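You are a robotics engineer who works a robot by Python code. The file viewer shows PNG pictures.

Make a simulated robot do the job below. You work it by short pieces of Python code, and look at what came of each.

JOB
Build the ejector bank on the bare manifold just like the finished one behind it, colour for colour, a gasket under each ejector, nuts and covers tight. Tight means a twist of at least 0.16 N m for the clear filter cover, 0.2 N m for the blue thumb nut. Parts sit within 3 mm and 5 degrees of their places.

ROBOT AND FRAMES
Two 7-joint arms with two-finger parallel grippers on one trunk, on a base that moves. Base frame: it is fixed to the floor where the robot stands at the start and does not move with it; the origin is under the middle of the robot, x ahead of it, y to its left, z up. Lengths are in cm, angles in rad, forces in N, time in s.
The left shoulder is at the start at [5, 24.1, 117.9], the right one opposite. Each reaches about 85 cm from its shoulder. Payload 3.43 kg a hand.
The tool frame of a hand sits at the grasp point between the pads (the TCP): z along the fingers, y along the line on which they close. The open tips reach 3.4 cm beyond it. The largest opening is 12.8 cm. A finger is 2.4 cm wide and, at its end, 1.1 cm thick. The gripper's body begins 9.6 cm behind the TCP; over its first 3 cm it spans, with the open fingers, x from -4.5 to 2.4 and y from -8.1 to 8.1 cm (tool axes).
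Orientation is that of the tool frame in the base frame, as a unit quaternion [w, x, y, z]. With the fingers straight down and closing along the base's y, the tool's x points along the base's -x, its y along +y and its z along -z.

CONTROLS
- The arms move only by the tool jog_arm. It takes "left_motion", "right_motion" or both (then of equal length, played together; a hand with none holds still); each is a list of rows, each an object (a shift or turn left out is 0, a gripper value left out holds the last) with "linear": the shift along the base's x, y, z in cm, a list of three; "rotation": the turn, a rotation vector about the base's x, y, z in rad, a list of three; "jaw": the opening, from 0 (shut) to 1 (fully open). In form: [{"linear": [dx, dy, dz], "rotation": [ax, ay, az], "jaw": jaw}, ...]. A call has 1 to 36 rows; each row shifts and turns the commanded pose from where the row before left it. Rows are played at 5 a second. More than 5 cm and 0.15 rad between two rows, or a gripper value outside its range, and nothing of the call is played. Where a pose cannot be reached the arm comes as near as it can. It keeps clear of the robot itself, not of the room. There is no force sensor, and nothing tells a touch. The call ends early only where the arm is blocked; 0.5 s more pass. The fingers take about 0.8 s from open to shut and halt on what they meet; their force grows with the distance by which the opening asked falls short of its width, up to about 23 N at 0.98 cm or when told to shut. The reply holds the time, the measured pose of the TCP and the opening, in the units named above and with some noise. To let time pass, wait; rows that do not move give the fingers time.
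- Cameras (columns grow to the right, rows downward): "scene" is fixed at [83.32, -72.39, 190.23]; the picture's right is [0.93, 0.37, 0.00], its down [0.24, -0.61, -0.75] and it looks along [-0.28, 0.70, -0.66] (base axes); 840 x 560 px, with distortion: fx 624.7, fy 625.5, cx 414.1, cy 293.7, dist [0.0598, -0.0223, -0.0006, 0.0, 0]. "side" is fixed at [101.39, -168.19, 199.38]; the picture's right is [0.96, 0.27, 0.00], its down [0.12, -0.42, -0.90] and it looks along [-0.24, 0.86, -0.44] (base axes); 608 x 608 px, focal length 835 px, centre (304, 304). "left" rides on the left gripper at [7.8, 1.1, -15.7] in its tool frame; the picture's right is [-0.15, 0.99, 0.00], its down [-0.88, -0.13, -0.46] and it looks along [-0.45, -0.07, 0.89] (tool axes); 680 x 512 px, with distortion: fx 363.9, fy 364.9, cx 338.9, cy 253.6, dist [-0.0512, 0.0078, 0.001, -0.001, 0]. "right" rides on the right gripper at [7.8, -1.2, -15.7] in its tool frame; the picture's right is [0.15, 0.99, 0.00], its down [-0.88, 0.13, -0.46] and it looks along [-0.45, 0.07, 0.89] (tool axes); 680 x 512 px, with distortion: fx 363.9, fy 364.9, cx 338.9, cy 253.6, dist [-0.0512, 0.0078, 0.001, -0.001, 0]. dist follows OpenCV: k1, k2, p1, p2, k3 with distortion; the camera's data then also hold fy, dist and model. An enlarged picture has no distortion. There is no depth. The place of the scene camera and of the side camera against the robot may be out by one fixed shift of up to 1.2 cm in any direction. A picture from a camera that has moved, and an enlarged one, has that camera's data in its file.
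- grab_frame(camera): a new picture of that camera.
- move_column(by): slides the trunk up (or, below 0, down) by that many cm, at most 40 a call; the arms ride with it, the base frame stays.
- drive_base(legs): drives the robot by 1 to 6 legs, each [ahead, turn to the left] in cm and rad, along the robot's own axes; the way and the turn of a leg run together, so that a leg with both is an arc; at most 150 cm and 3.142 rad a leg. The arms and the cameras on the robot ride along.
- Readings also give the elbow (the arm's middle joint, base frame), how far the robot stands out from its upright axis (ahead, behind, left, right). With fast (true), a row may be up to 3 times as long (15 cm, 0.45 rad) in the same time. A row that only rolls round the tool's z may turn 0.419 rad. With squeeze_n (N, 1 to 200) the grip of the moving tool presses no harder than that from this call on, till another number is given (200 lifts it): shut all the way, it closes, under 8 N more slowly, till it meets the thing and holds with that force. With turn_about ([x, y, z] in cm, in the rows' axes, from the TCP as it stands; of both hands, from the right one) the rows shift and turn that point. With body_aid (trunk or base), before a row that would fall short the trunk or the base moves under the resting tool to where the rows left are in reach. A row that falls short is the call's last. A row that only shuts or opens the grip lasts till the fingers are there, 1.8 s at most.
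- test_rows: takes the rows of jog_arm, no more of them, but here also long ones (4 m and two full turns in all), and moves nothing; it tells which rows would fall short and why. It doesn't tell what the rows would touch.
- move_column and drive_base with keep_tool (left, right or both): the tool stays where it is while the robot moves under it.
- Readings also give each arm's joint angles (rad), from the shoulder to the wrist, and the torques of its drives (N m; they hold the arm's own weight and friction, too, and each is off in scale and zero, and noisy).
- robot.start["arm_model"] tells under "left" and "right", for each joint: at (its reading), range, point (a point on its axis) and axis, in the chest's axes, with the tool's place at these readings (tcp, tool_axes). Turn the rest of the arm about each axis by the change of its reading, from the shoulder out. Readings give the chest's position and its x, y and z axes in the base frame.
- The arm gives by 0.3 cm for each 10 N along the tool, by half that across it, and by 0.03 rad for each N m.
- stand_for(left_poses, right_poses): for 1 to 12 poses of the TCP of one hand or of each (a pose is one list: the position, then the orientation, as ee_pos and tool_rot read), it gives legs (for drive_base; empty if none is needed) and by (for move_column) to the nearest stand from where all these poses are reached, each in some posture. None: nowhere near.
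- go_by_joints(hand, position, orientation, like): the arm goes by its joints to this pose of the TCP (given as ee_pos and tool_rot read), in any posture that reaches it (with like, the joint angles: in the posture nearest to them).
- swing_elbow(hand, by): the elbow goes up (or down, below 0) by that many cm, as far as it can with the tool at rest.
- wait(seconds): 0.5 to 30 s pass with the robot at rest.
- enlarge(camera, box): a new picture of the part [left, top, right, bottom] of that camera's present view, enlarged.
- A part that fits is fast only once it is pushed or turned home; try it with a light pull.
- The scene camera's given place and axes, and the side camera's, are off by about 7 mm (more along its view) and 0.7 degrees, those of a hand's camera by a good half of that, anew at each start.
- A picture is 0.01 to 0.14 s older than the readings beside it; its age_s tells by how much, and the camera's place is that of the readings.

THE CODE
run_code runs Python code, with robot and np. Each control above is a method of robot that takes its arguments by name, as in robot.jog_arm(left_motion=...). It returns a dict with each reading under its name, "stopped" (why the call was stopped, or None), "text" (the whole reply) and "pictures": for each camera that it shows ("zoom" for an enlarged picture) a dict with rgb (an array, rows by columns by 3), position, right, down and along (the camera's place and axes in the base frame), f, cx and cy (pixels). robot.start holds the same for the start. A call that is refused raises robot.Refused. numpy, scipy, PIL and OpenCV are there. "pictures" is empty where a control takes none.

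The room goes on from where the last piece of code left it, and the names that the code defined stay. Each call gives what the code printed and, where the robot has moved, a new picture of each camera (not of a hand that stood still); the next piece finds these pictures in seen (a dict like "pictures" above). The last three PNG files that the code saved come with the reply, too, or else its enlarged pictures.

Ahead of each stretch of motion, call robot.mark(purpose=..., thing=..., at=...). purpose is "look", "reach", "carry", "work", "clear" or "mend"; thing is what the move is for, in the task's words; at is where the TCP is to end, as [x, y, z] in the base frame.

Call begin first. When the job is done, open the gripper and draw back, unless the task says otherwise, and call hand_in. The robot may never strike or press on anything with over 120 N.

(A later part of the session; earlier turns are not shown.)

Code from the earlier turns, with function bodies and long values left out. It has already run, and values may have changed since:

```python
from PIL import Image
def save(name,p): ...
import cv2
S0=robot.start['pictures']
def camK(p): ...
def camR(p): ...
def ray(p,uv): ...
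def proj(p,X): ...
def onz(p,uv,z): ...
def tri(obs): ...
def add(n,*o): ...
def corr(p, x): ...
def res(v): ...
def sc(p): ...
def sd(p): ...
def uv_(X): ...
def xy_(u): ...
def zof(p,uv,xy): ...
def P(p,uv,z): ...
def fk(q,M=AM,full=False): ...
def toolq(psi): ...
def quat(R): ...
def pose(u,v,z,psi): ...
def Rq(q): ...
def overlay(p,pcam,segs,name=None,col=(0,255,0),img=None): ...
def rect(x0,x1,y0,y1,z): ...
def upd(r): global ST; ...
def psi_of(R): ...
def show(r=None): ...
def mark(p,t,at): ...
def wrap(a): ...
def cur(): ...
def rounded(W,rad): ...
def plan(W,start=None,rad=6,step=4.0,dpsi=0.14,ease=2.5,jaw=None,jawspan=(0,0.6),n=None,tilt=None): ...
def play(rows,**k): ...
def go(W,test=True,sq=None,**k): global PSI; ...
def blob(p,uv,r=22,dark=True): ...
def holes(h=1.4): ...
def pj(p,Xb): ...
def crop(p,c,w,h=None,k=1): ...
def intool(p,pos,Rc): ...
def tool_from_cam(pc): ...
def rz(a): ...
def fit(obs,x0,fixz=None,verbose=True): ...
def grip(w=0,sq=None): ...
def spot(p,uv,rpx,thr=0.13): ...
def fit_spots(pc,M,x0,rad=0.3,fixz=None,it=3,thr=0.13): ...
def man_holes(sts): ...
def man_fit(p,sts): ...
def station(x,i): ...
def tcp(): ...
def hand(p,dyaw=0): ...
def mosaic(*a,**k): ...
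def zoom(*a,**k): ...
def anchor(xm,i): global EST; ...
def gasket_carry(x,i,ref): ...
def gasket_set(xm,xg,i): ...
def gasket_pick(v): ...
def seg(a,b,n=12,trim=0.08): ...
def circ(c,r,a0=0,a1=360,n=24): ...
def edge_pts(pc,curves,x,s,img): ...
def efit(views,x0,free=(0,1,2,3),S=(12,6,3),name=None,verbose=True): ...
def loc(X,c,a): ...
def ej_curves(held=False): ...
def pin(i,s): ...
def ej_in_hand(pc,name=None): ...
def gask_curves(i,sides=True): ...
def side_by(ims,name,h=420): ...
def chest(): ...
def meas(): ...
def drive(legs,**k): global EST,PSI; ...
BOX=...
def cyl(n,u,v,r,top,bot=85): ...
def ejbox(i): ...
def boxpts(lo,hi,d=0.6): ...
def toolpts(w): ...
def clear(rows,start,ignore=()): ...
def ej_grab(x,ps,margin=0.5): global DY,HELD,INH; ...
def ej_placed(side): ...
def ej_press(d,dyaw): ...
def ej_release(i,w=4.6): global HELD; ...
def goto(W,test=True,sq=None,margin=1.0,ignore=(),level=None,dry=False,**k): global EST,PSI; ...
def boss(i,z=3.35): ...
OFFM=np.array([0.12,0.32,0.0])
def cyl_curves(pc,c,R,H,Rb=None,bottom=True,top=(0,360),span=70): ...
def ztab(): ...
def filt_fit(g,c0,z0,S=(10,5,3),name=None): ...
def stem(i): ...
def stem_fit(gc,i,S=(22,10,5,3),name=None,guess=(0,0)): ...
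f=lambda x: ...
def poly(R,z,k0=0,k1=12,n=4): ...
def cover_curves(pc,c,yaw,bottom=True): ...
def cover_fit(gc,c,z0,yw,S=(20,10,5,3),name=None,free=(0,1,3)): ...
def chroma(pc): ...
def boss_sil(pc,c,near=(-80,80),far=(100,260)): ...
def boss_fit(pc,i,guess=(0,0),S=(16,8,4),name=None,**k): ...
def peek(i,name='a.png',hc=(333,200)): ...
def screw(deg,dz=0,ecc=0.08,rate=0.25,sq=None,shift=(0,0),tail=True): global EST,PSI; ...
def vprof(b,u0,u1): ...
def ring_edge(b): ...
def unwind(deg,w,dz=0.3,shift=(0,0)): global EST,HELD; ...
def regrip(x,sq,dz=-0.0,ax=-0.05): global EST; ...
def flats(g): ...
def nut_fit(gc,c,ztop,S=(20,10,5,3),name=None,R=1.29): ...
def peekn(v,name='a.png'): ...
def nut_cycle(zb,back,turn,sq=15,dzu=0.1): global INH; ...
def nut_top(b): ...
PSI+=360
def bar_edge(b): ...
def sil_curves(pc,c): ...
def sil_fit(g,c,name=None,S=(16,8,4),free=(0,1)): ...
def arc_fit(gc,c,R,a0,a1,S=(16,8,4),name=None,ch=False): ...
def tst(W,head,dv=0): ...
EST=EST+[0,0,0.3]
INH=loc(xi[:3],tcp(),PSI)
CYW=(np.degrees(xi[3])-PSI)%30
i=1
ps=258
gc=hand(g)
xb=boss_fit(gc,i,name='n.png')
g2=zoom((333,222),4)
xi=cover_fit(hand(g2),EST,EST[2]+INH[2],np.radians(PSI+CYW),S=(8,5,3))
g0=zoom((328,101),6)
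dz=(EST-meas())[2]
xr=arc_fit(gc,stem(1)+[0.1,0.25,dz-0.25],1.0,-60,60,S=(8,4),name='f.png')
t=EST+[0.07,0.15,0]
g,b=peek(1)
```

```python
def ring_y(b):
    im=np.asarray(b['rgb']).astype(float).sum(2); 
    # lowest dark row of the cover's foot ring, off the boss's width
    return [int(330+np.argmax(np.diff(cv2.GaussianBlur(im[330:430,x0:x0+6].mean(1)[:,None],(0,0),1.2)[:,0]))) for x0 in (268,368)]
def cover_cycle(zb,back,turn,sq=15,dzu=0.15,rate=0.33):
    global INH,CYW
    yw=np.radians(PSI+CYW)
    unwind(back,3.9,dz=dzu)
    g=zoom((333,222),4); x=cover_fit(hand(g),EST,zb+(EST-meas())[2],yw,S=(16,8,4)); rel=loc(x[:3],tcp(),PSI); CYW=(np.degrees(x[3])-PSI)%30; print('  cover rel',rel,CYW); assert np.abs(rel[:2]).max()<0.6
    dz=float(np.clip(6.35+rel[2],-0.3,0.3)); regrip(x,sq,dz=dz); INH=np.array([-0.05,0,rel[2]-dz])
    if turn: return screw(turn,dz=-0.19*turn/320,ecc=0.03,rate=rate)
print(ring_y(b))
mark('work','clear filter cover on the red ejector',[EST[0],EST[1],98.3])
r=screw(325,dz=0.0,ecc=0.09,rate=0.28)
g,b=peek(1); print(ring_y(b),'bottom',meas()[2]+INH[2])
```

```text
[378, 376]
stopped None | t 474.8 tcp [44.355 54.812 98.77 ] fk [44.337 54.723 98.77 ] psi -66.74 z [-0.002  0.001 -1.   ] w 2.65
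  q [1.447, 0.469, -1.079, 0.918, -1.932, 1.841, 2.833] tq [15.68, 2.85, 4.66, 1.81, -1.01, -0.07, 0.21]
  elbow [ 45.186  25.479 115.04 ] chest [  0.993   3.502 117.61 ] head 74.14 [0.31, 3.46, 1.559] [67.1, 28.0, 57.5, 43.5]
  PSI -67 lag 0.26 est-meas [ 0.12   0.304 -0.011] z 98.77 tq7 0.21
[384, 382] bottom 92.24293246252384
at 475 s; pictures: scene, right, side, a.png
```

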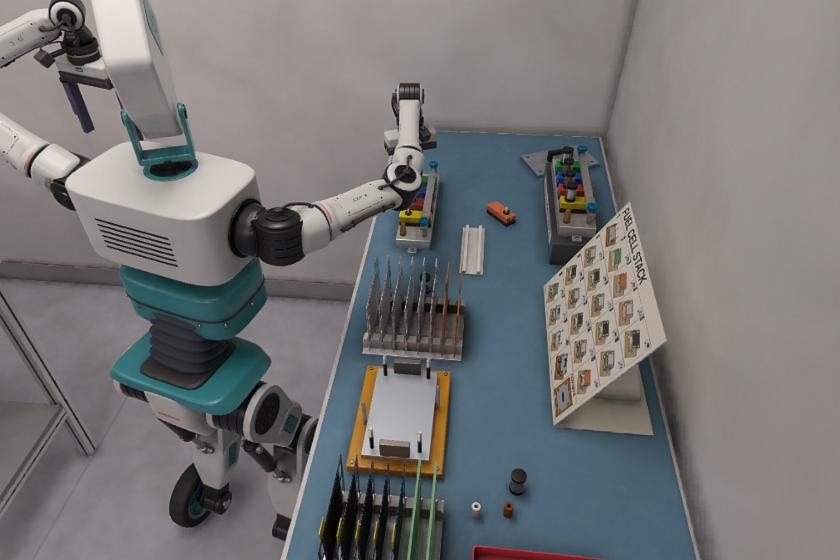

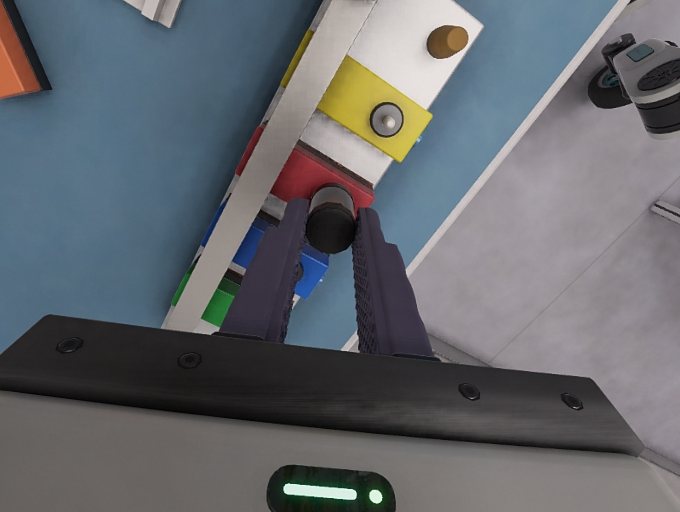

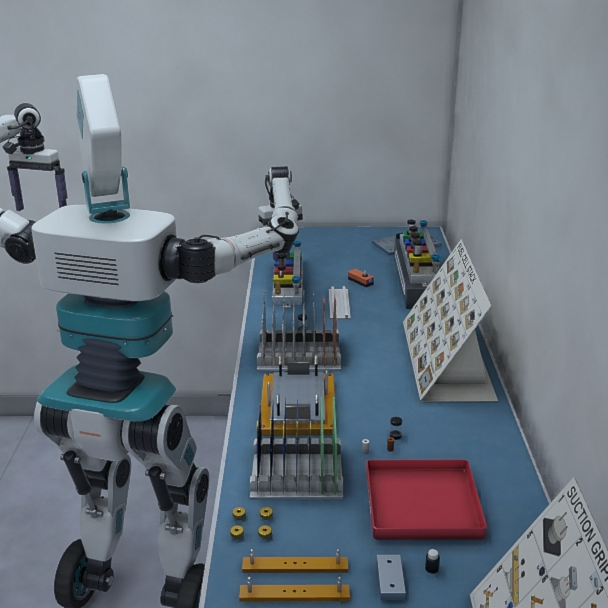

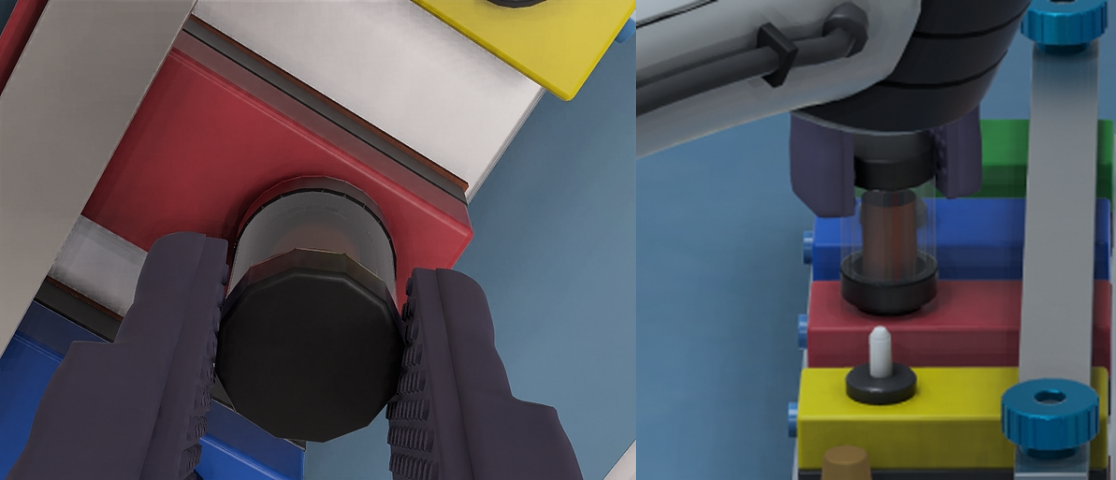

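```python
zb=92.25
for k in range(2):
    r=cover_cycle(zb,326,326); zb-=0.136
    g,b=peek(1); print(ring_y(b))
    if r['right_joint torques'][6]>0.33: break
```

```text
stopped None | t 475.9 tcp [44.487 54.651 99.19 ] fk [44.528 54.736 99.077] psi -66.89 z [-0.002  0.001 -1.   ] w 3.88
  q [1.454, 0.469, -1.079, 0.913, -1.932, 1.845, 2.827] tq [15.44, 0.62, 4.51, 3.0, 0.09, 0.06, 0.15]
  elbow [ 45.544  25.423 115.11 ] chest [  1.036   3.511 117.61 ] head 74.14 [0.32, 3.46, 1.559] [67.1, 28.0, 57.5, 43.5]
stopped None | t 479.5 tcp [44.547 54.604 98.8  ] fk [44.562 54.794 98.946] psi -100.73 z [ 0.002 -0.003 -1.   ] w 3.88
  q [1.573, 0.503, -1.372, 0.906, -1.695, 1.731, -2.838] tq [15.49, -0.17, 4.85, 1.82, 0.15, 0.0, 0.16]
  elbow [ 45.98   25.118 117.81 ] chest [  1.046   3.508 117.61 ] head 74.14 [0.32, 3.46, 1.559] [65.9, 28.0, 57.5, 43.7]
  PSI 259 lag 0.27 est-meas [-0.043  0.378  0.037] z 98.87 tq7 0.16
  cover rel [ 0.119 -0.172 -6.623] 20.72586109684886
stopped None | t 480.6 tcp [44.314 54.471 98.61 ] fk [44.363 54.63  98.676] psi -100.73 z [-0.001 -0.003 -1.   ] w 2.68
  q [1.567, 0.508, -1.372, 0.92, -1.693, 1.73, -2.827] tq [15.06, 1.11, 4.98, 2.16, -0.06, 0.02, 0.2]
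  elbow [ 46.256  25.105 117.85 ] chest [  1.027   3.514 117.61 ] head 74.14 [0.31, 3.46, 1.559] [65.7, 28.0, 57.5, 43.9]
stopped None | t 484.8 tcp [44.359 54.562 98.58 ] fk [44.386 54.44  98.667] psi -66.89 z [ 0.002 -0.001 -1.   ] w 2.68
  q [1.426, 0.469, -1.056, 0.932, -1.957, 1.845, 2.838] tq [14.97, 0.63, 4.6, 3.18, -0.05, 0.05, 0.2]
  elbow [ 45.255  25.273 115.04 ] chest [  1.079   3.323 118.05 ] head 74.14 [0.32, 3.46, 1.559] [67.0, 28.0, 57.6, 43.6]
  PSI -67 lag 0.11 est-meas [-0.079  0.441 -0.18 ] z 98.62 tq7 0.2
[413, 388]
stopped None | t 485.9 tcp [44.189 54.546 98.77 ] fk [44.279 54.466 98.812] psi -66.89 z [ 0.002 -0.001 -1.   ] w 3.87
  q [1.428, 0.468, -1.056, 0.935, -1.957, 1.847, 2.84] tq [15.16, 0.54, 4.58, 3.53, 0.09, 0.08, 0.2]
  elbow [ 45.255  25.273 115.04 ] chest [  1.079   3.323 118.05 ] head 74.14 [0.32, 3.46, 1.559] [66.9, 28.0, 57.6, 43.6]
stopped None | t 489.6 tcp [44.586 54.635 98.68 ] fk [44.612 54.468 98.771] psi -100.90 z [-0.    -0.007 -1.   ] w 3.87
  q [1.56, 0.506, -1.368, 0.911, -1.7, 1.728, -2.833] tq [15.57, 0.04, 4.95, 1.96, 0.03, 0.06, 0.2]
  elbow [ 46.22   25.239 117.98 ] chest [  1.081   3.333 118.05 ] head 74.14 [0.32, 3.46, 1.559] [65.8, 28.0, 57.6, 43.8]
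  PSI 259 lag 0.1 est-meas [-0.259  0.395 -0.132] z 98.73 tq7 0.2
  cover rel [-0.011 -0.175 -6.611] 24.65805106776827
stopped None | t 490.7 tcp [44.272 54.544 98.42 ] fk [44.321 54.445 98.542] psi -100.90 z [ 0.003 -0.005 -1.   ] w 2.67
  q [1.555, 0.508, -1.368, 0.927, -1.702, 1.724, -2.822] tq [14.72, -0.63, 5.15, 2.72, 0.71, 0.09, 0.14]
  elbow [ 46.121  24.8   117.87 ] chest [  1.101   3.328 118.05 ] head 74.14 [0.32, 3.47, 1.559] [65.7, 28.0, 57.5, 44.0]
stopped None | t 494.9 tcp [44.27  54.462 98.27 ] fk [44.392 54.372 98.343] psi -66.63 z [ 0.007  0.002 -1.   ] w 2.67
  q [1.443, 0.48, -1.096, 0.944, -1.925, 1.834, 2.85] tq [13.32, -0.69, 4.77, 4.11, 1.08, 0.09, 0.21]
  elbow [ 45.566  25.272 114.62 ] chest [  1.115   3.345 117.55 ] head 74.14 [0.32, 3.46, 1.559] [66.9, 28.0, 57.4, 43.9]
  PSI -67 lag 0.37 est-meas [-0.187  0.523 -0.169] z 98.31 tq7 0.21
[413, 394]
at 495 s; pictures: scene, right, side, a.png
```

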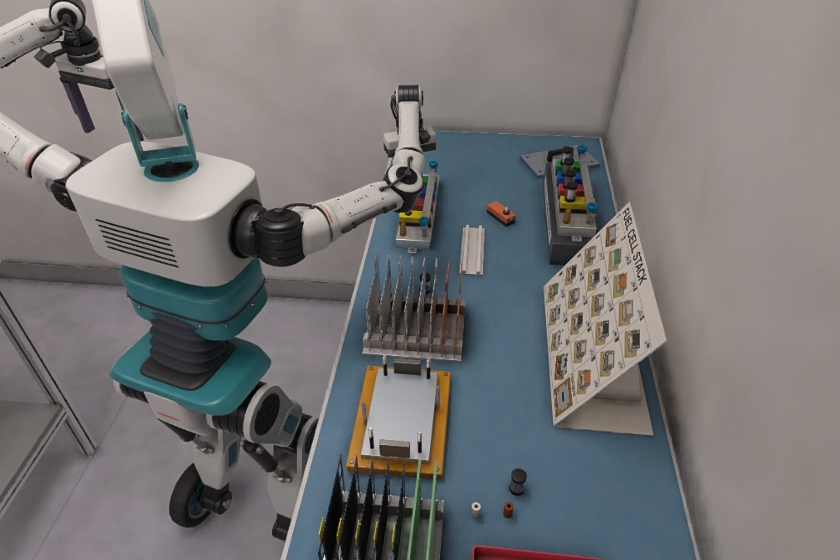

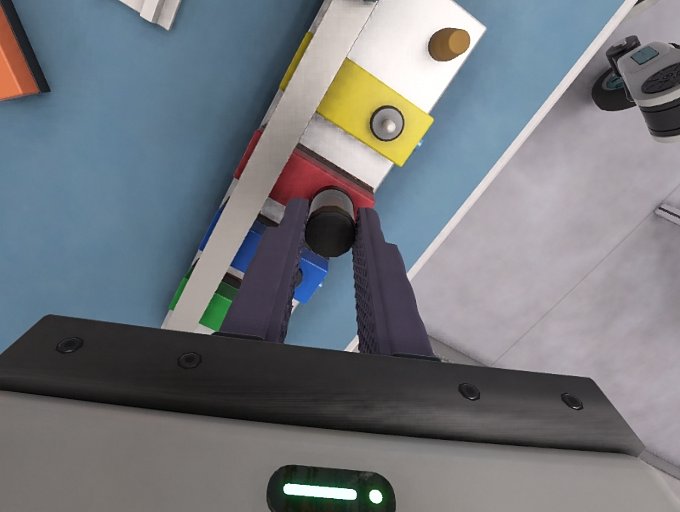

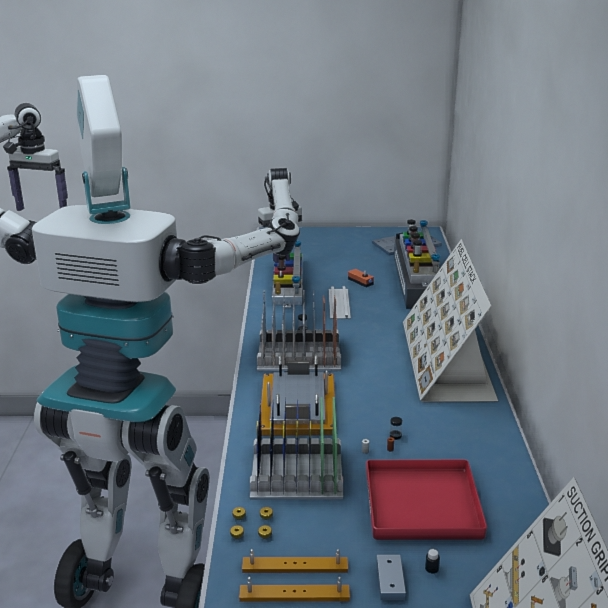

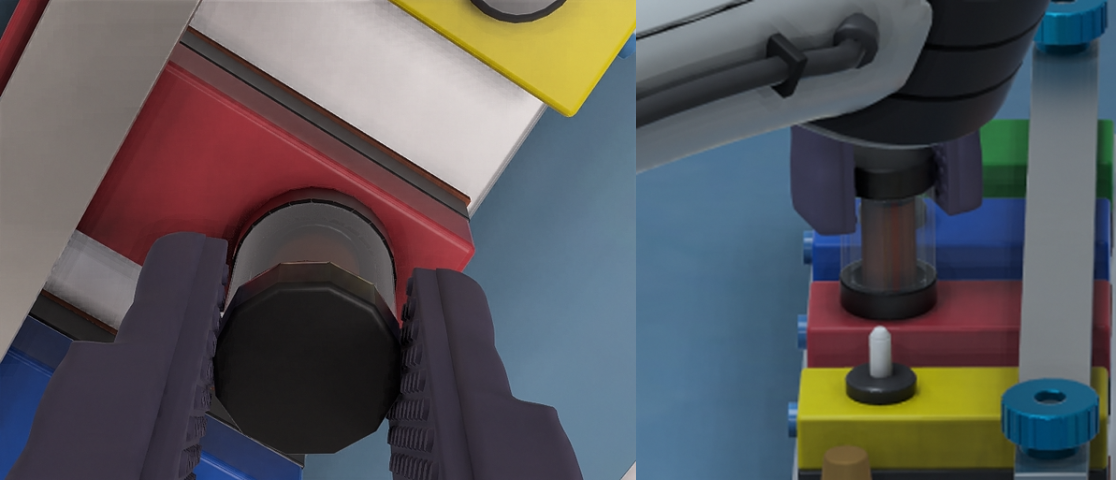

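```python
cover_cycle(zb,180,0,sq=15)
g0=zoom((333,222),4); a0=flats(g0)
r=screw(135,dz=-0.05,ecc=0.03,rate=0.22)
g1=zoom((333,222),4); a1=flats(g1); g,b=peek(1); print(ring_y(b))
```

```text
stopped None | t 496.1 tcp [44.226 54.453 98.31 ] fk [44.35  54.352 98.346] psi -66.89 z [ 0.002 -0.001 -1.   ] w 3.89
  q [1.443, 0.48, -1.093, 0.937, -1.918, 1.834, 2.847] tq [15.34, 0.74, 4.66, 2.86, 0.07, 0.03, 0.14]
  elbow [ 45.566  25.272 114.62 ] chest [  1.094   3.34  117.55 ] head 74.14 [0.32, 3.46, 1.559] [66.9, 28.0, 57.4, 43.8]
stopped None | t 498.3 tcp [44.216 54.456 98.27 ] fk [44.263 54.215 98.394] psi 113.37 z [ 0.001  0.004 -1.   ] w 3.89
  q [1.52, 0.518, -1.281, 0.96, -1.763, 1.758, -0.265] tq [15.29, 0.22, 5.2, 2.49, 0.12, 0.06, 0.2]
  elbow [ 46.169  24.901 116.49 ] chest [  1.094   3.34  117.55 ] head 74.14 [0.32, 3.46, 1.559] [68.2, 28.0, 57.4, 44.5]
  PSI 113 lag 0.37 est-meas [-0.034  0.458 -0.044] z 98.33 tq7 0.2
  cover rel [-0.036 -0.111 -6.354] 22.41536356500555
stopped None | t 499.6 tcp [44.327 54.405 98.3  ] fk [44.427 54.347 98.372] psi 113.11 z [ 0.003  0.003 -1.   ] w 2.64
  q [1.522, 0.513, -1.283, 0.946, -1.765, 1.756, -0.272] tq [14.99, 1.05, 4.88, 2.51, 0.01, -0.09, 0.2]
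  elbow [ 46.342  24.926 116.66 ] chest [  1.094   3.34  117.55 ] head 74.14 [0.32, 3.46, 1.559] [68.4, 28.0, 57.4, 44.3]
  flats at 24.7 [ 0.032  0.005 -6.35 ]
stopped None | t 502.4 tcp [44.245 54.562 98.32 ] fk [44.24  54.595 98.466] psi -21.73 z [ 0.004  0.005 -1.   ] w 2.66
  q [1.452, 0.489, -1.126, 0.953, -1.895, 1.813, 2.072] tq [15.75, 3.15, 5.14, 2.34, -0.07, 1.08, 0.28]
  elbow [ 45.87   24.982 115.31 ] chest [  1.137   3.463 117.8  ] head 74.14 [0.32, 3.47, 1.559] [67.6, 28.0, 57.5, 44.1]
  PSI -22 lag 0.27 est-meas [ 0.021  0.309 -0.159] z 98.39 tq7 0.28
  flats at 26.0 [ 0.138  0.041 -6.35 ]
[413, 395]
at 502 s; pictures: scene, right, side, a.png
```

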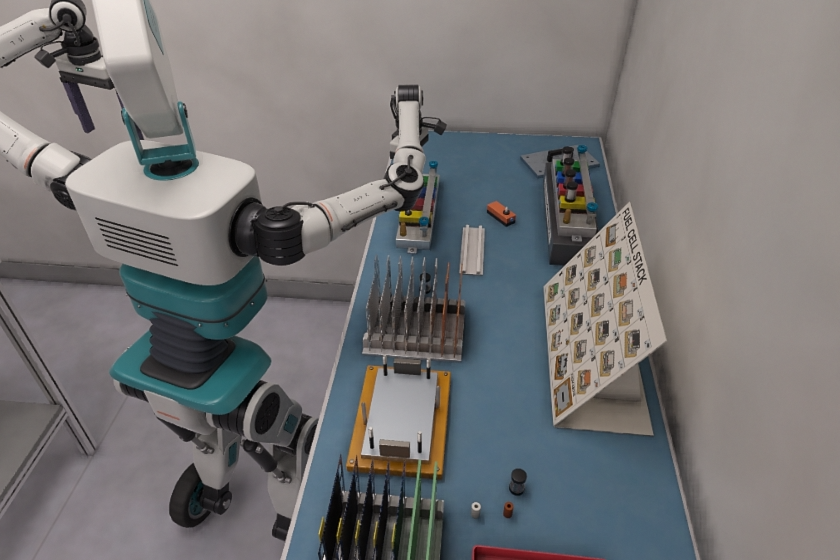

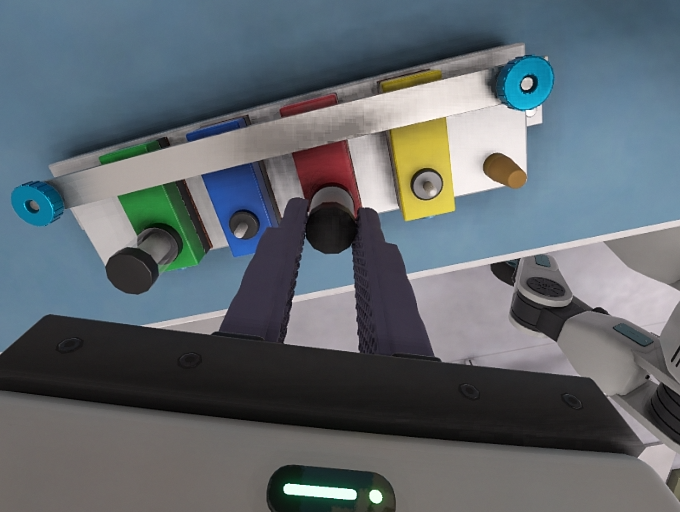

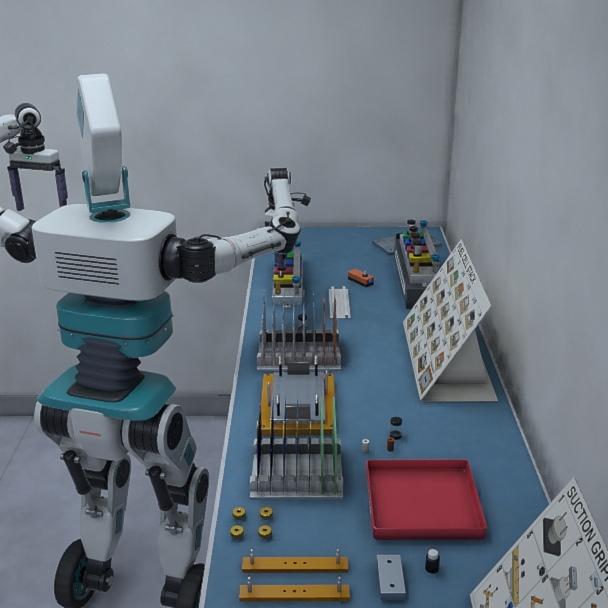

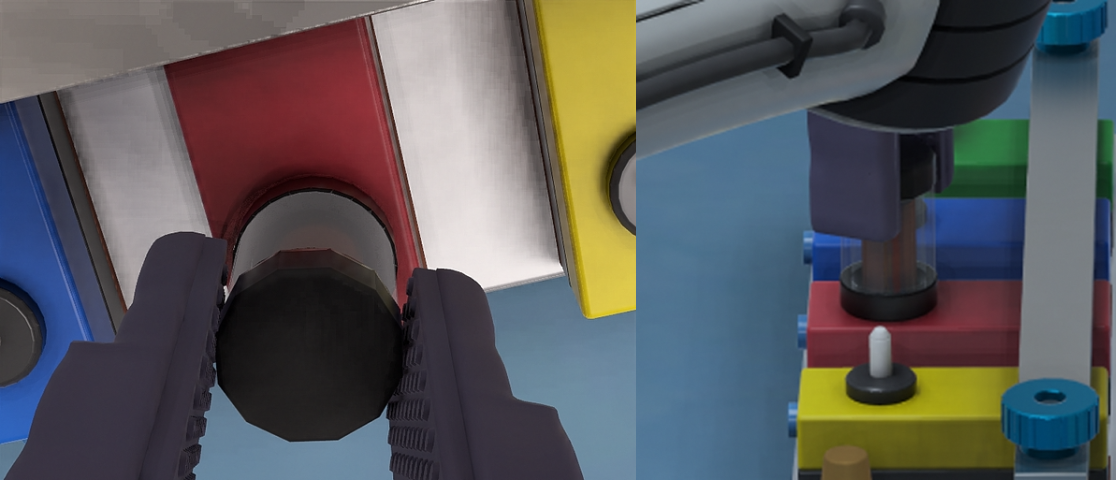

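```python
r=screw(18,dz=0,ecc=0.1,rate=0.12,sq=19)
g1=zoom((333,222),4); a2=flats(g1)
```

```text
stopped None | t 503.6 tcp [44.304 54.587 98.35 ] fk [44.271 54.571 98.469] psi -39.21 z [ 0.007 -0.004 -1.   ] w 2.64
  q [1.449, 0.476, -1.112, 0.934, -1.913, 1.826, 2.367] tq [14.85, 1.61, 4.89, 3.03, 0.07, 0.03, 0.49]
  elbow [ 45.261  25.334 115.25 ] chest [  1.107   3.43  117.81 ] head 74.14 [0.32, 3.46, 1.559] [67.9, 28.0, 57.5, 43.7]
  PSI -40 lag 0.79 est-meas [-0.008  0.335 -0.175] z 98.41 tq7 0.49
  flats at 13.3 [ 0.102  0.029 -6.35 ]
at 504 s; pictures: scene, right, side, 882_zoom.png
```

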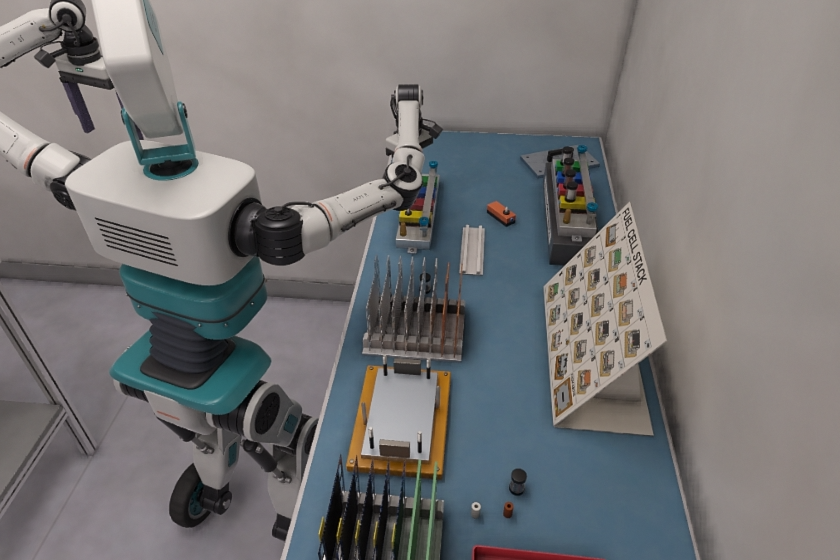

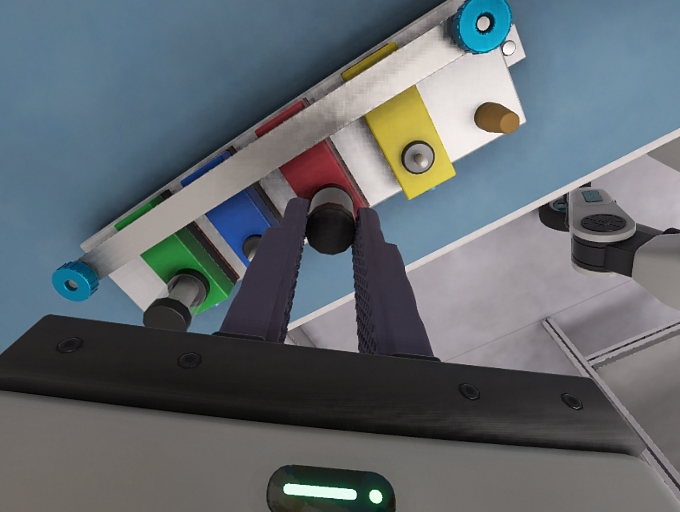

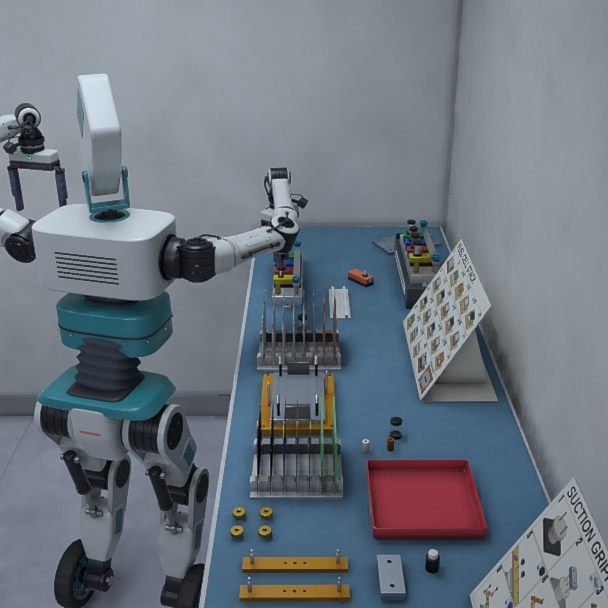

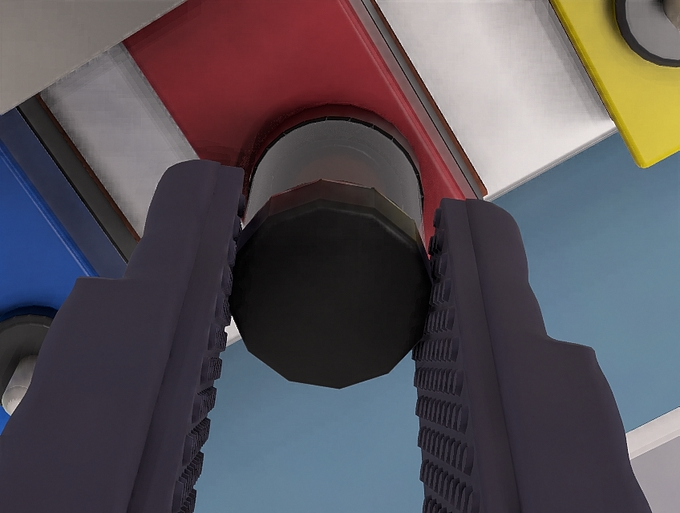

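```python
cs=proj(sc(S0['scene']),xy_([61,-35,94]))[0]; cd=proj(sd(S0['side']),xy_([61,-38,94]))[0]; print(cs,cd)
r1=zoom((455,495),4.2,'scene'); r2=zoom(cd,5,'side')
for im,n in((r1,'r1.png'),(r2,'r2.png')): Image.fromarray(np.asarray(im['rgb']).astype(np.uint8)).save(n)
```

```text
[449.646 490.818] [345.76  430.828]
at 504 s; pictures: r1.png, r2.png
```

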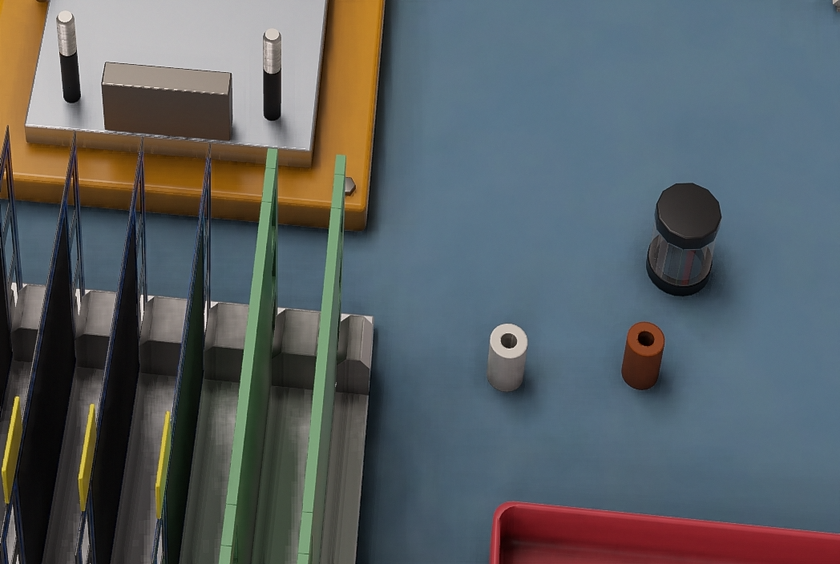

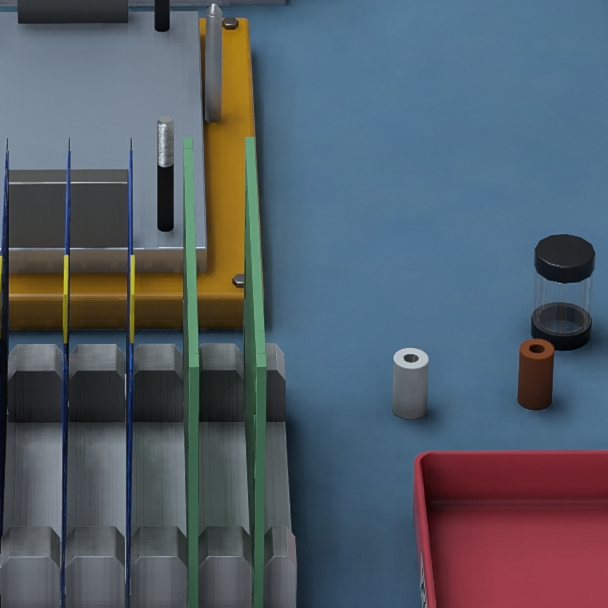

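```python
A,Bc=sc(r1),sd(r2)
for n,p,q in (('plate corner',(347,155),(255,138)),('white',(509,341),(411,358)),('brown',(646,338),(537,348)),('covC',(688,208),(565,250)),('tray corner',(497,508),(418,457))):
    X,e=tri([(A,p),(Bc,q)]); print(n,uv_(X),np.round(e,2))
print(P(A,(347,155),100.5),P(A,(347,155),102),P(Bc,(255,138),100.5),P(Bc,(255,138),102))
```

```text
plate corner [ 58.694 -33.099  99.447] [0. 0.]
white [ 65.767 -34.2    88.52 ] [0.02 0.02]
brown [ 71.459 -33.467  88.522] [0.01 0.01]
covC [ 73.13  -28.153  90.188] [0.01 0.01]
tray corner [ 65.576 -41.481  88.526] [0.02 0.02]
[ 58.727 -33.785 100.5  ] [ 58.774 -34.762 102.   ] [ 58.635 -34.752 100.5  ] [ 58.552 -37.106 102.   ]
at 504 s; pictures: none, as the robot has not moved
```

```python
BOX['rack2']=([38,-52,85],[54.5,-31,102.5]); BOX['rack2g']=([54,-52,85],[59.0,-32,100.0]); BOX['rack2base']=([38,-52,85],[60.6,-31,90])
HELD=None; EST=meas()+OFFM
mark('clear','clear filter cover on the red ejector',[EST[0],EST[1],102])
play([{'jaw':3.9/12.8,'linear':[0,0,0.1]},{'linear':[0,0,0.2]}]); EST=EST+[0,0,0.3]
cyl('stem1',44.42,54.79,1.4,96.5,91); BOX.pop('white2')
mark('reach','white filter',[65.85,-33.9,93.6])
goto([[EST[0],EST[1],103,PSI+3],[68,31,101.5,-22],[70.5,4,100.5,-10],[65.9,-33.8,99.5,0],[65.85,-33.85,93.6,0]],rad=3.5,margin=0.15,jaw=3.2,jawspan=(0.3,0.4),dry=True);
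```

```text
stopped None | t 504.6 tcp [44.359 54.562 98.63 ] fk [44.207 54.554 98.652] psi -39.79 z [ 0.006 -0.001 -1.   ] w 3.97
  q [1.452, 0.478, -1.11, 0.935, -1.911, 1.829, 2.375] tq [15.1, 1.22, 4.76, 3.32, 0.09, 0.05, 0.2]
  elbow [ 45.551  25.255 115.31 ] chest [  0.996   3.439 117.76 ] head 74.14 [0.32, 3.46, 1.559] [67.9, 28.0, 57.5, 43.8]
  rows 30 clearance [(0.1, 'stem1'), (3.2, 'bar'), (3.2, 'stem2'), (3.2, 'tray')]
Traceback (most recent call last):
  File "code175", line 7, in <module>
    goto([[EST[0],EST[1],103,PSI+3],[68,31,101.5,-22],[70.5,4,100.5,-10],[65.9,-33.8,99.5,0],[65.85,-33.85,93.6,0]],rad=3.5,margin=0.15,jaw=3.2,jawspan=(0.3,0.4),dry=True);
    ~~~~^^^^^^^^^^^^^^^^^^^^^^^^^^^^^^^^^^^^^^^^^^^^^^^^^^^^^^^^^^^^^^^^^^^^^^^^^^^^^^^^^^^^^^^^^^^^^^^^^^^^^^^^^^^^^^^^^^^^^^^^^^^^^^^^^^^^^^^^^^^^^^^^^^^^^^^^^^^^^^^^^^^
  File "code59", line 6, in goto
    if cl[0][0]<margin: raise RuntimeError('too close')
                        ^^^^^^^^^^^^^^^^^^^^^^^^^^^^^^^
RuntimeError: too close
at 505 s; pictures: scene, right, side
```

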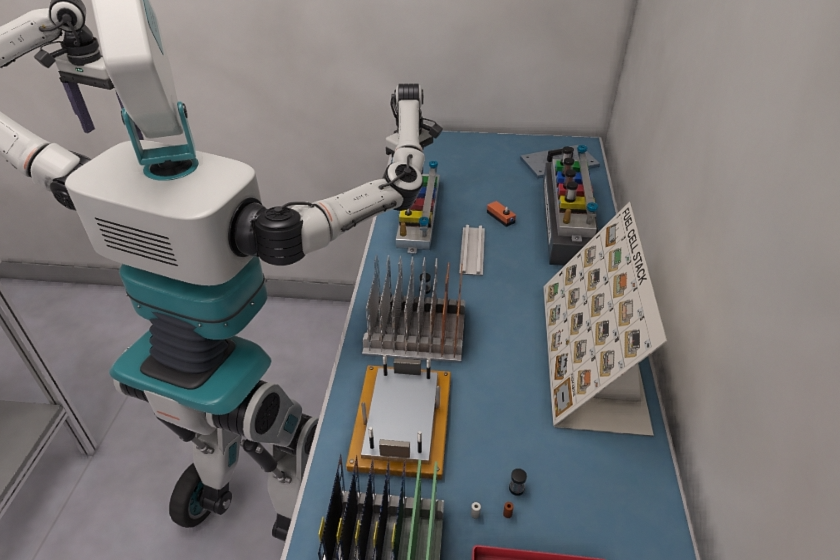

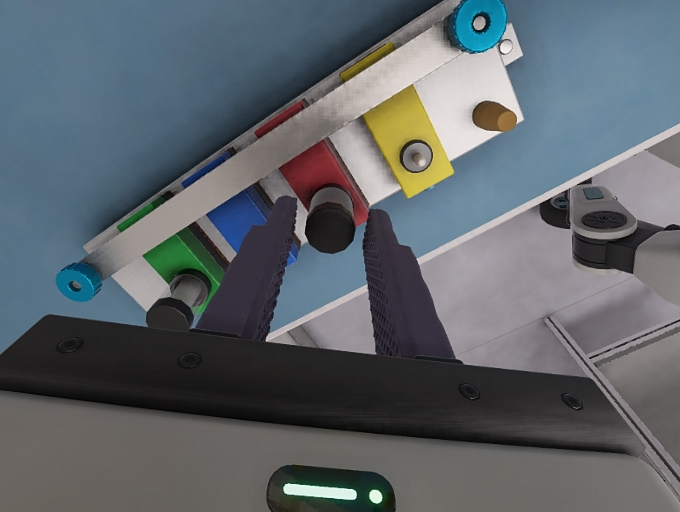

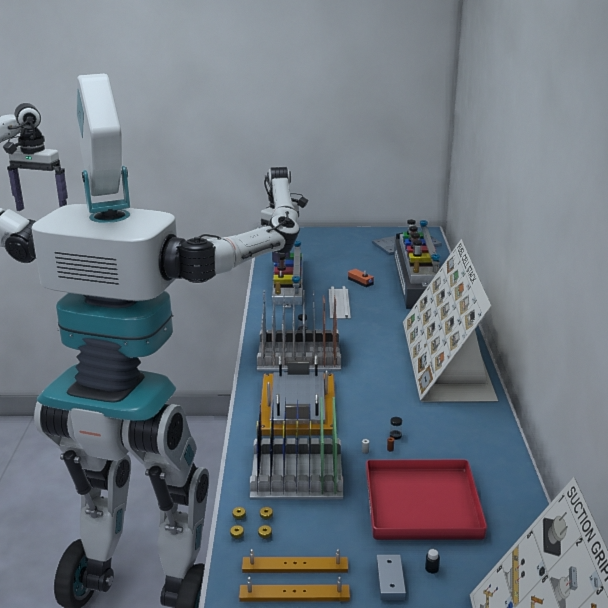

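```python
W=[[EST[0],EST[1],103.2,PSI],[68,31,101.5,-22],[70.5,4,100.5,-10],[65.9,-33.8,99.5,0],[65.85,-33.85,93.6,0]]
rows=goto(W,rad=2.6,margin=1.0,jaw=3.2,jawspan=(0.3,0.4),ignore=('stem1',),dry=True)
Q=EST+np.cumsum([uv_(r['linear']) for r in rows],0); print(Q[:5]); assert all(np.linalg.norm(q[:2]-EST[:2])<0.15 or q[2]>100.8 for q in Q[:6])
goto(W,rad=2.6,margin=1.0,jaw=3.2,jawspan=(0.3,0.4),ignore=('stem1',))
g=zoom((335,200),5); z0=ztab(); x=filt_fit(g,[65.85,-33.85],z0,S=(30,16,8,4),name='n.png'); print(x[:2]-EST[:2])
```

```text
rows 30 clearance [(3.2, 'bar'), (3.2, 'stem2'), (3.2, 'tray'), (3.4, 'stem0')]
[[ 44.408  54.899  99.675]
 [ 44.649  54.655 102.127]
 [ 47.053  52.22  103.009]
 [ 49.76   49.477 102.814]
 [ 52.467  46.735 102.619]]
  rows 30 clearance [(3.2, 'bar'), (3.2, 'stem2'), (3.2, 'tray'), (3.4, 'stem0')]
stopped None | t 511.1 tcp [ 65.727 -34.418  93.6  ] fk [ 65.734 -34.392  93.562] psi 0.10 z [ 0.002 -0.    -1.   ] w 3.15
  q [1.77, 2.562, -1.414, 1.115, -1.838, 1.728, -0.188] tq [-10.41, -1.8, 5.2, 2.55, 0.03, -0.12, 0.14]
  elbow [ 36.964 -27.084 112.62 ] chest [  1.009   3.373 117.47 ] head 74.14 [0.32, 3.46, 1.559] [28.0, 28.0, 57.4, 82.1]
  est [ 65.85 -33.85  93.6 ] est-meas [0.119 0.555 0.019]
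efit [ 65.922 -33.483  85.899] yaw 0.00 n 44 med 0.37 in 0.70
[0.072 0.367]
at 511 s; pictures: scene, right, side, n.png
```

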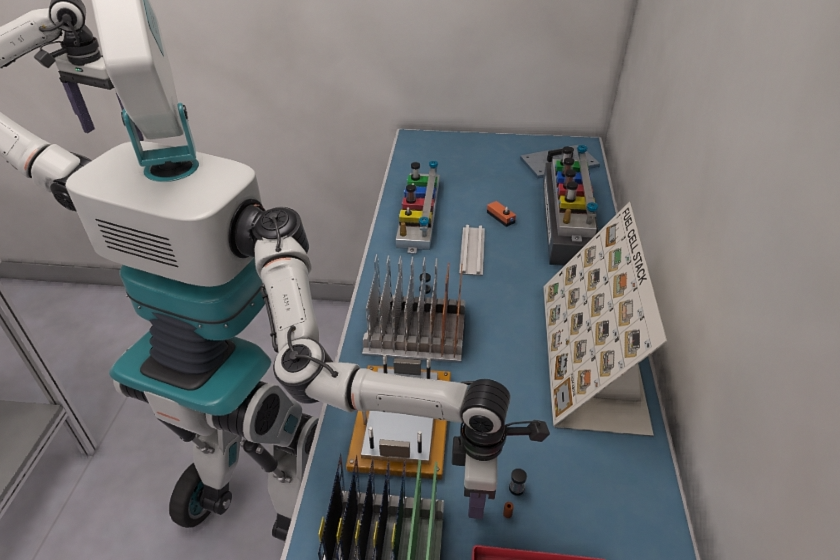

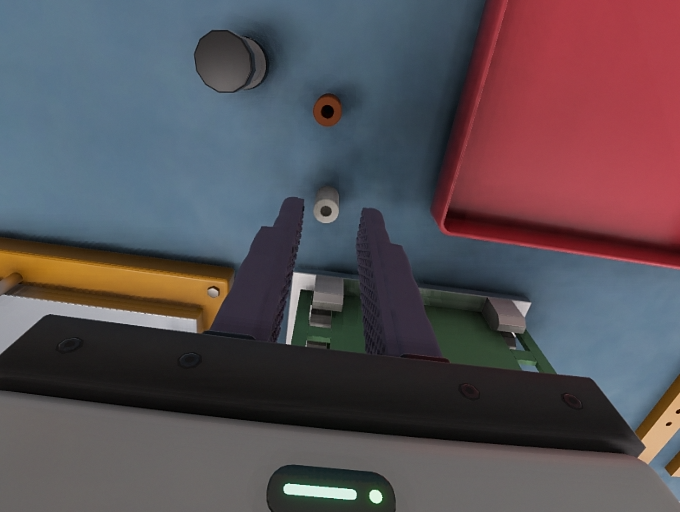

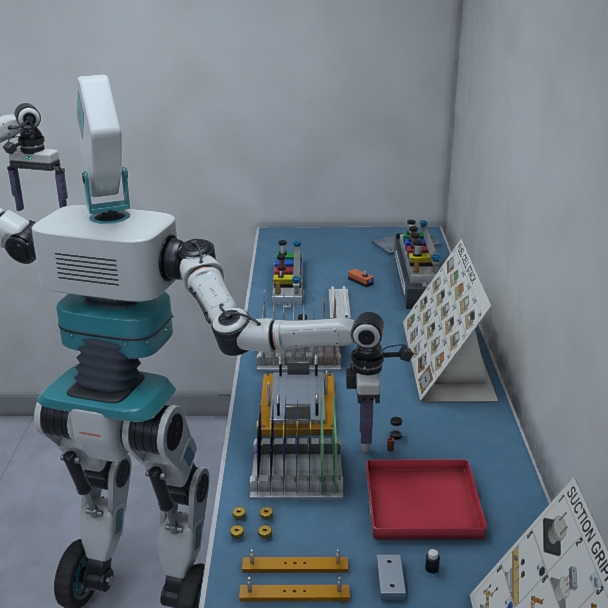

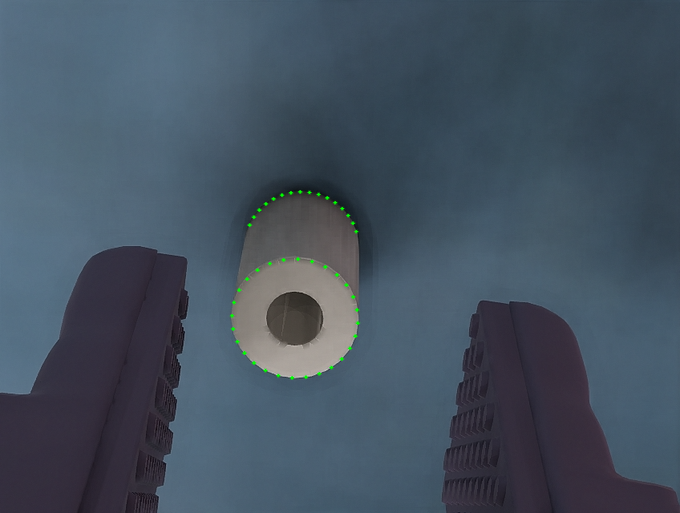

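```python
gb=zoom((328,108),6); xb2=filt_fit(gb,[71.6,-32.8],z0,S=(40,20,10,4)); print('brown2',xb2[:2])
t=np.array([x[0]+0.04,x[1],z0+4.65])
mark('reach','white filter',t)
goto([[t[0],t[1],92.4,0],[*t,0]],rad=0.8,margin=0.5,step=2.5)
grip(0,15)
g=zoom((335,215),5); xi=filt_fit(g,EST,ztab(),name='n.png'); INH=loc(xi[:3],tcp(),PSI); print(INH)
```

```text
efit [ 71.57  -32.792  85.899] yaw 0.00 n 44 med 0.52 in 0.86
brown2 [ 71.57  -32.792]
  rows 4 clearance [(1.4, 'table'), (2.5, 'rack2g'), (3.1, 'tray'), (3.6, 'brown2')]
stopped None | t 512.3 tcp [ 65.752 -34.062  90.48 ] fk [ 65.947 -33.919  90.638] psi 0.10 z [ 0.002 -0.    -1.   ] w 3.15
  q [1.923, 2.562, -1.403, 1.121, -1.997, 1.751, -0.213] tq [-10.62, -4.39, 5.17, 3.69, 0.14, 0.01, 0.19]
  elbow [ 36.899 -25.988 109.55 ] chest [  1.174   3.484 117.81 ] head 74.14 [0.32, 3.46, 1.559] [28.0, 28.0, 57.5, 82.0]
  est [ 65.962 -33.483  90.549] est-meas [ 0.113  0.508 -0.01 ]
stopped None | t 514.0 tcp [ 65.717 -34.073  90.49 ] fk [ 65.816 -33.888  90.653] psi 0.10 z [ 0.002 -0.    -1.   ] w 1.47
  q [1.936, 2.56, -1.393, 1.122, -2.014, 1.761, -0.218] tq [-10.37, -4.57, 5.12, 3.39, 0.03, 0.02, 0.13]
  elbow [ 37.184 -25.703 109.33 ] chest [  1.021   3.453 117.83 ] head 74.14 [0.32, 3.46, 1.559] [28.0, 28.0, 57.5, 82.0]
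efit [ 65.972 -33.465  85.858] yaw 0.00 n 44 med 0.54 in 0.82
[ 0.01   0.018 -4.691]
at 514 s; pictures: scene, right, side, n.png
```

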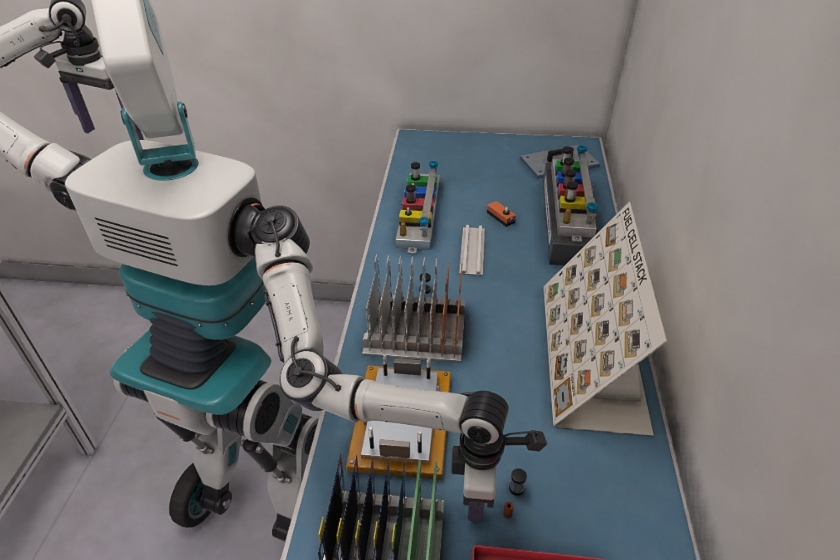

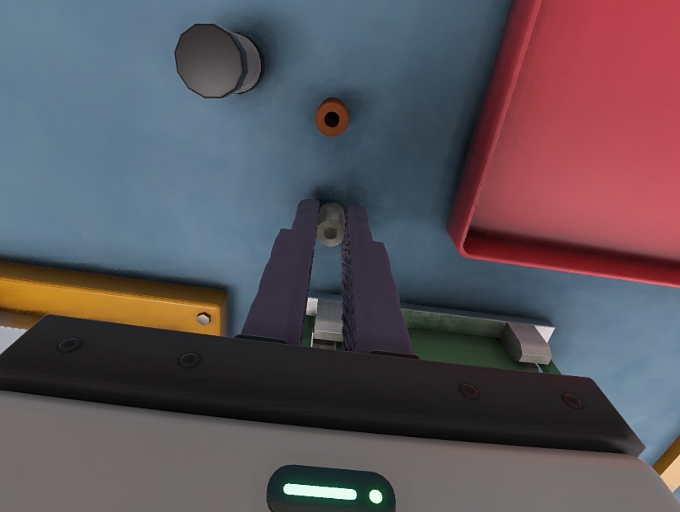

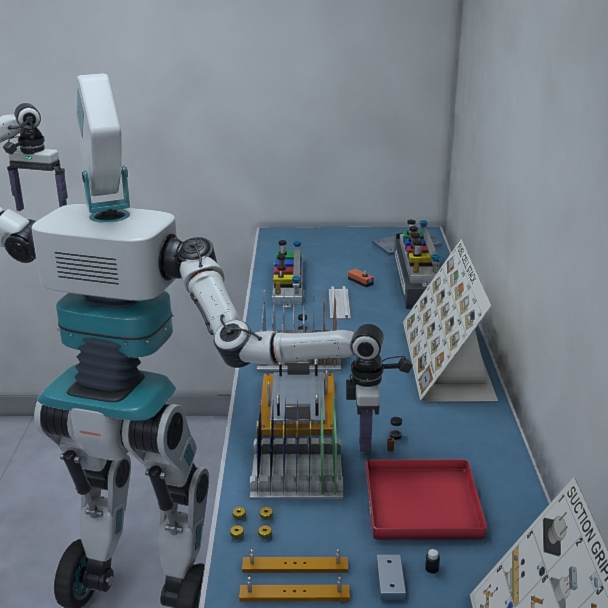

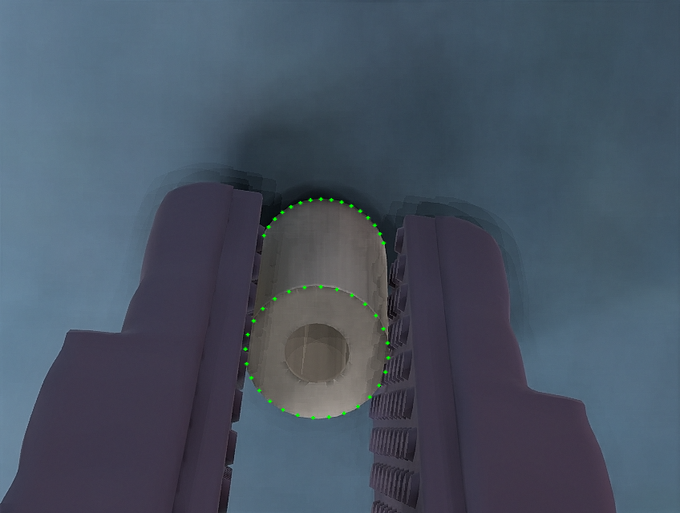

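```python
HELD=([-.77,-.77,1.9],[.77,.77,4.7]); i=0; ps=90
t=stem(i)+[0.12,0.2,0]-rz(np.radians(ps))@[INH[0],INH[1],0]; t[2]=92.3+2.2-INH[2]
mark('carry','white filter to the yellow ejector',[t[0],t[1],97.0])
goto([[EST[0],EST[1],100,0],[70.5,4,104,40],[67,30,103.5,62],[t[0],t[1],102,87],[*t,ps]],rad=5,margin=0.5,ignore=('table',))
g=zoom((335,195),6); xs=stem_fit(hand(g),i,name='n.png',guess=(0.1,0.15)); g2=zoom((335,215),5); xi=filt_fit(g2,EST,EST[2]+INH[2]); print('stem-filter',xs[:2]-xi[:2],loc(xi[:3],tcp(),PSI))
_,b=peek(0)
```

```text
rows 29 clearance [(0.8, 'stem0'), (2.5, 'rack2g'), (2.8, 'ej0'), (3.3, 'nutN')]
stopped None | t 520.1 tcp [44.293 48.518 99.19 ] fk [44.315 48.453 99.256] psi 89.92 z [ 0.002  0.004 -1.   ] w 1.47
  q [1.477, 0.731, -1.253, 1.328, -1.707, 1.796, 0.291] tq [13.91, 0.21, 6.36, 1.87, 0.1, 0.04, 0.21]
  elbow [ 50.828  19.429 116.35 ] chest [  1.093   3.413 117.95 ] head 74.14 [0.32, 3.46, 1.559] [64.6, 28.0, 57.5, 50.3]
  est [44.468 48.92  99.191] est-meas [ 0.164  0.435 -0.032]
efit [44.416 48.804 92.068] yaw 0.00 n 16 med 0.35 in 0.94
efit [44.466 48.942 94.5  ] yaw 0.00 n 44 med 0.45 in 0.73
stem-filter [-0.05  -0.139] [ 0.022  0.002 -4.691]
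at 520 s; pictures: scene, right, side, n.png, a.png
```

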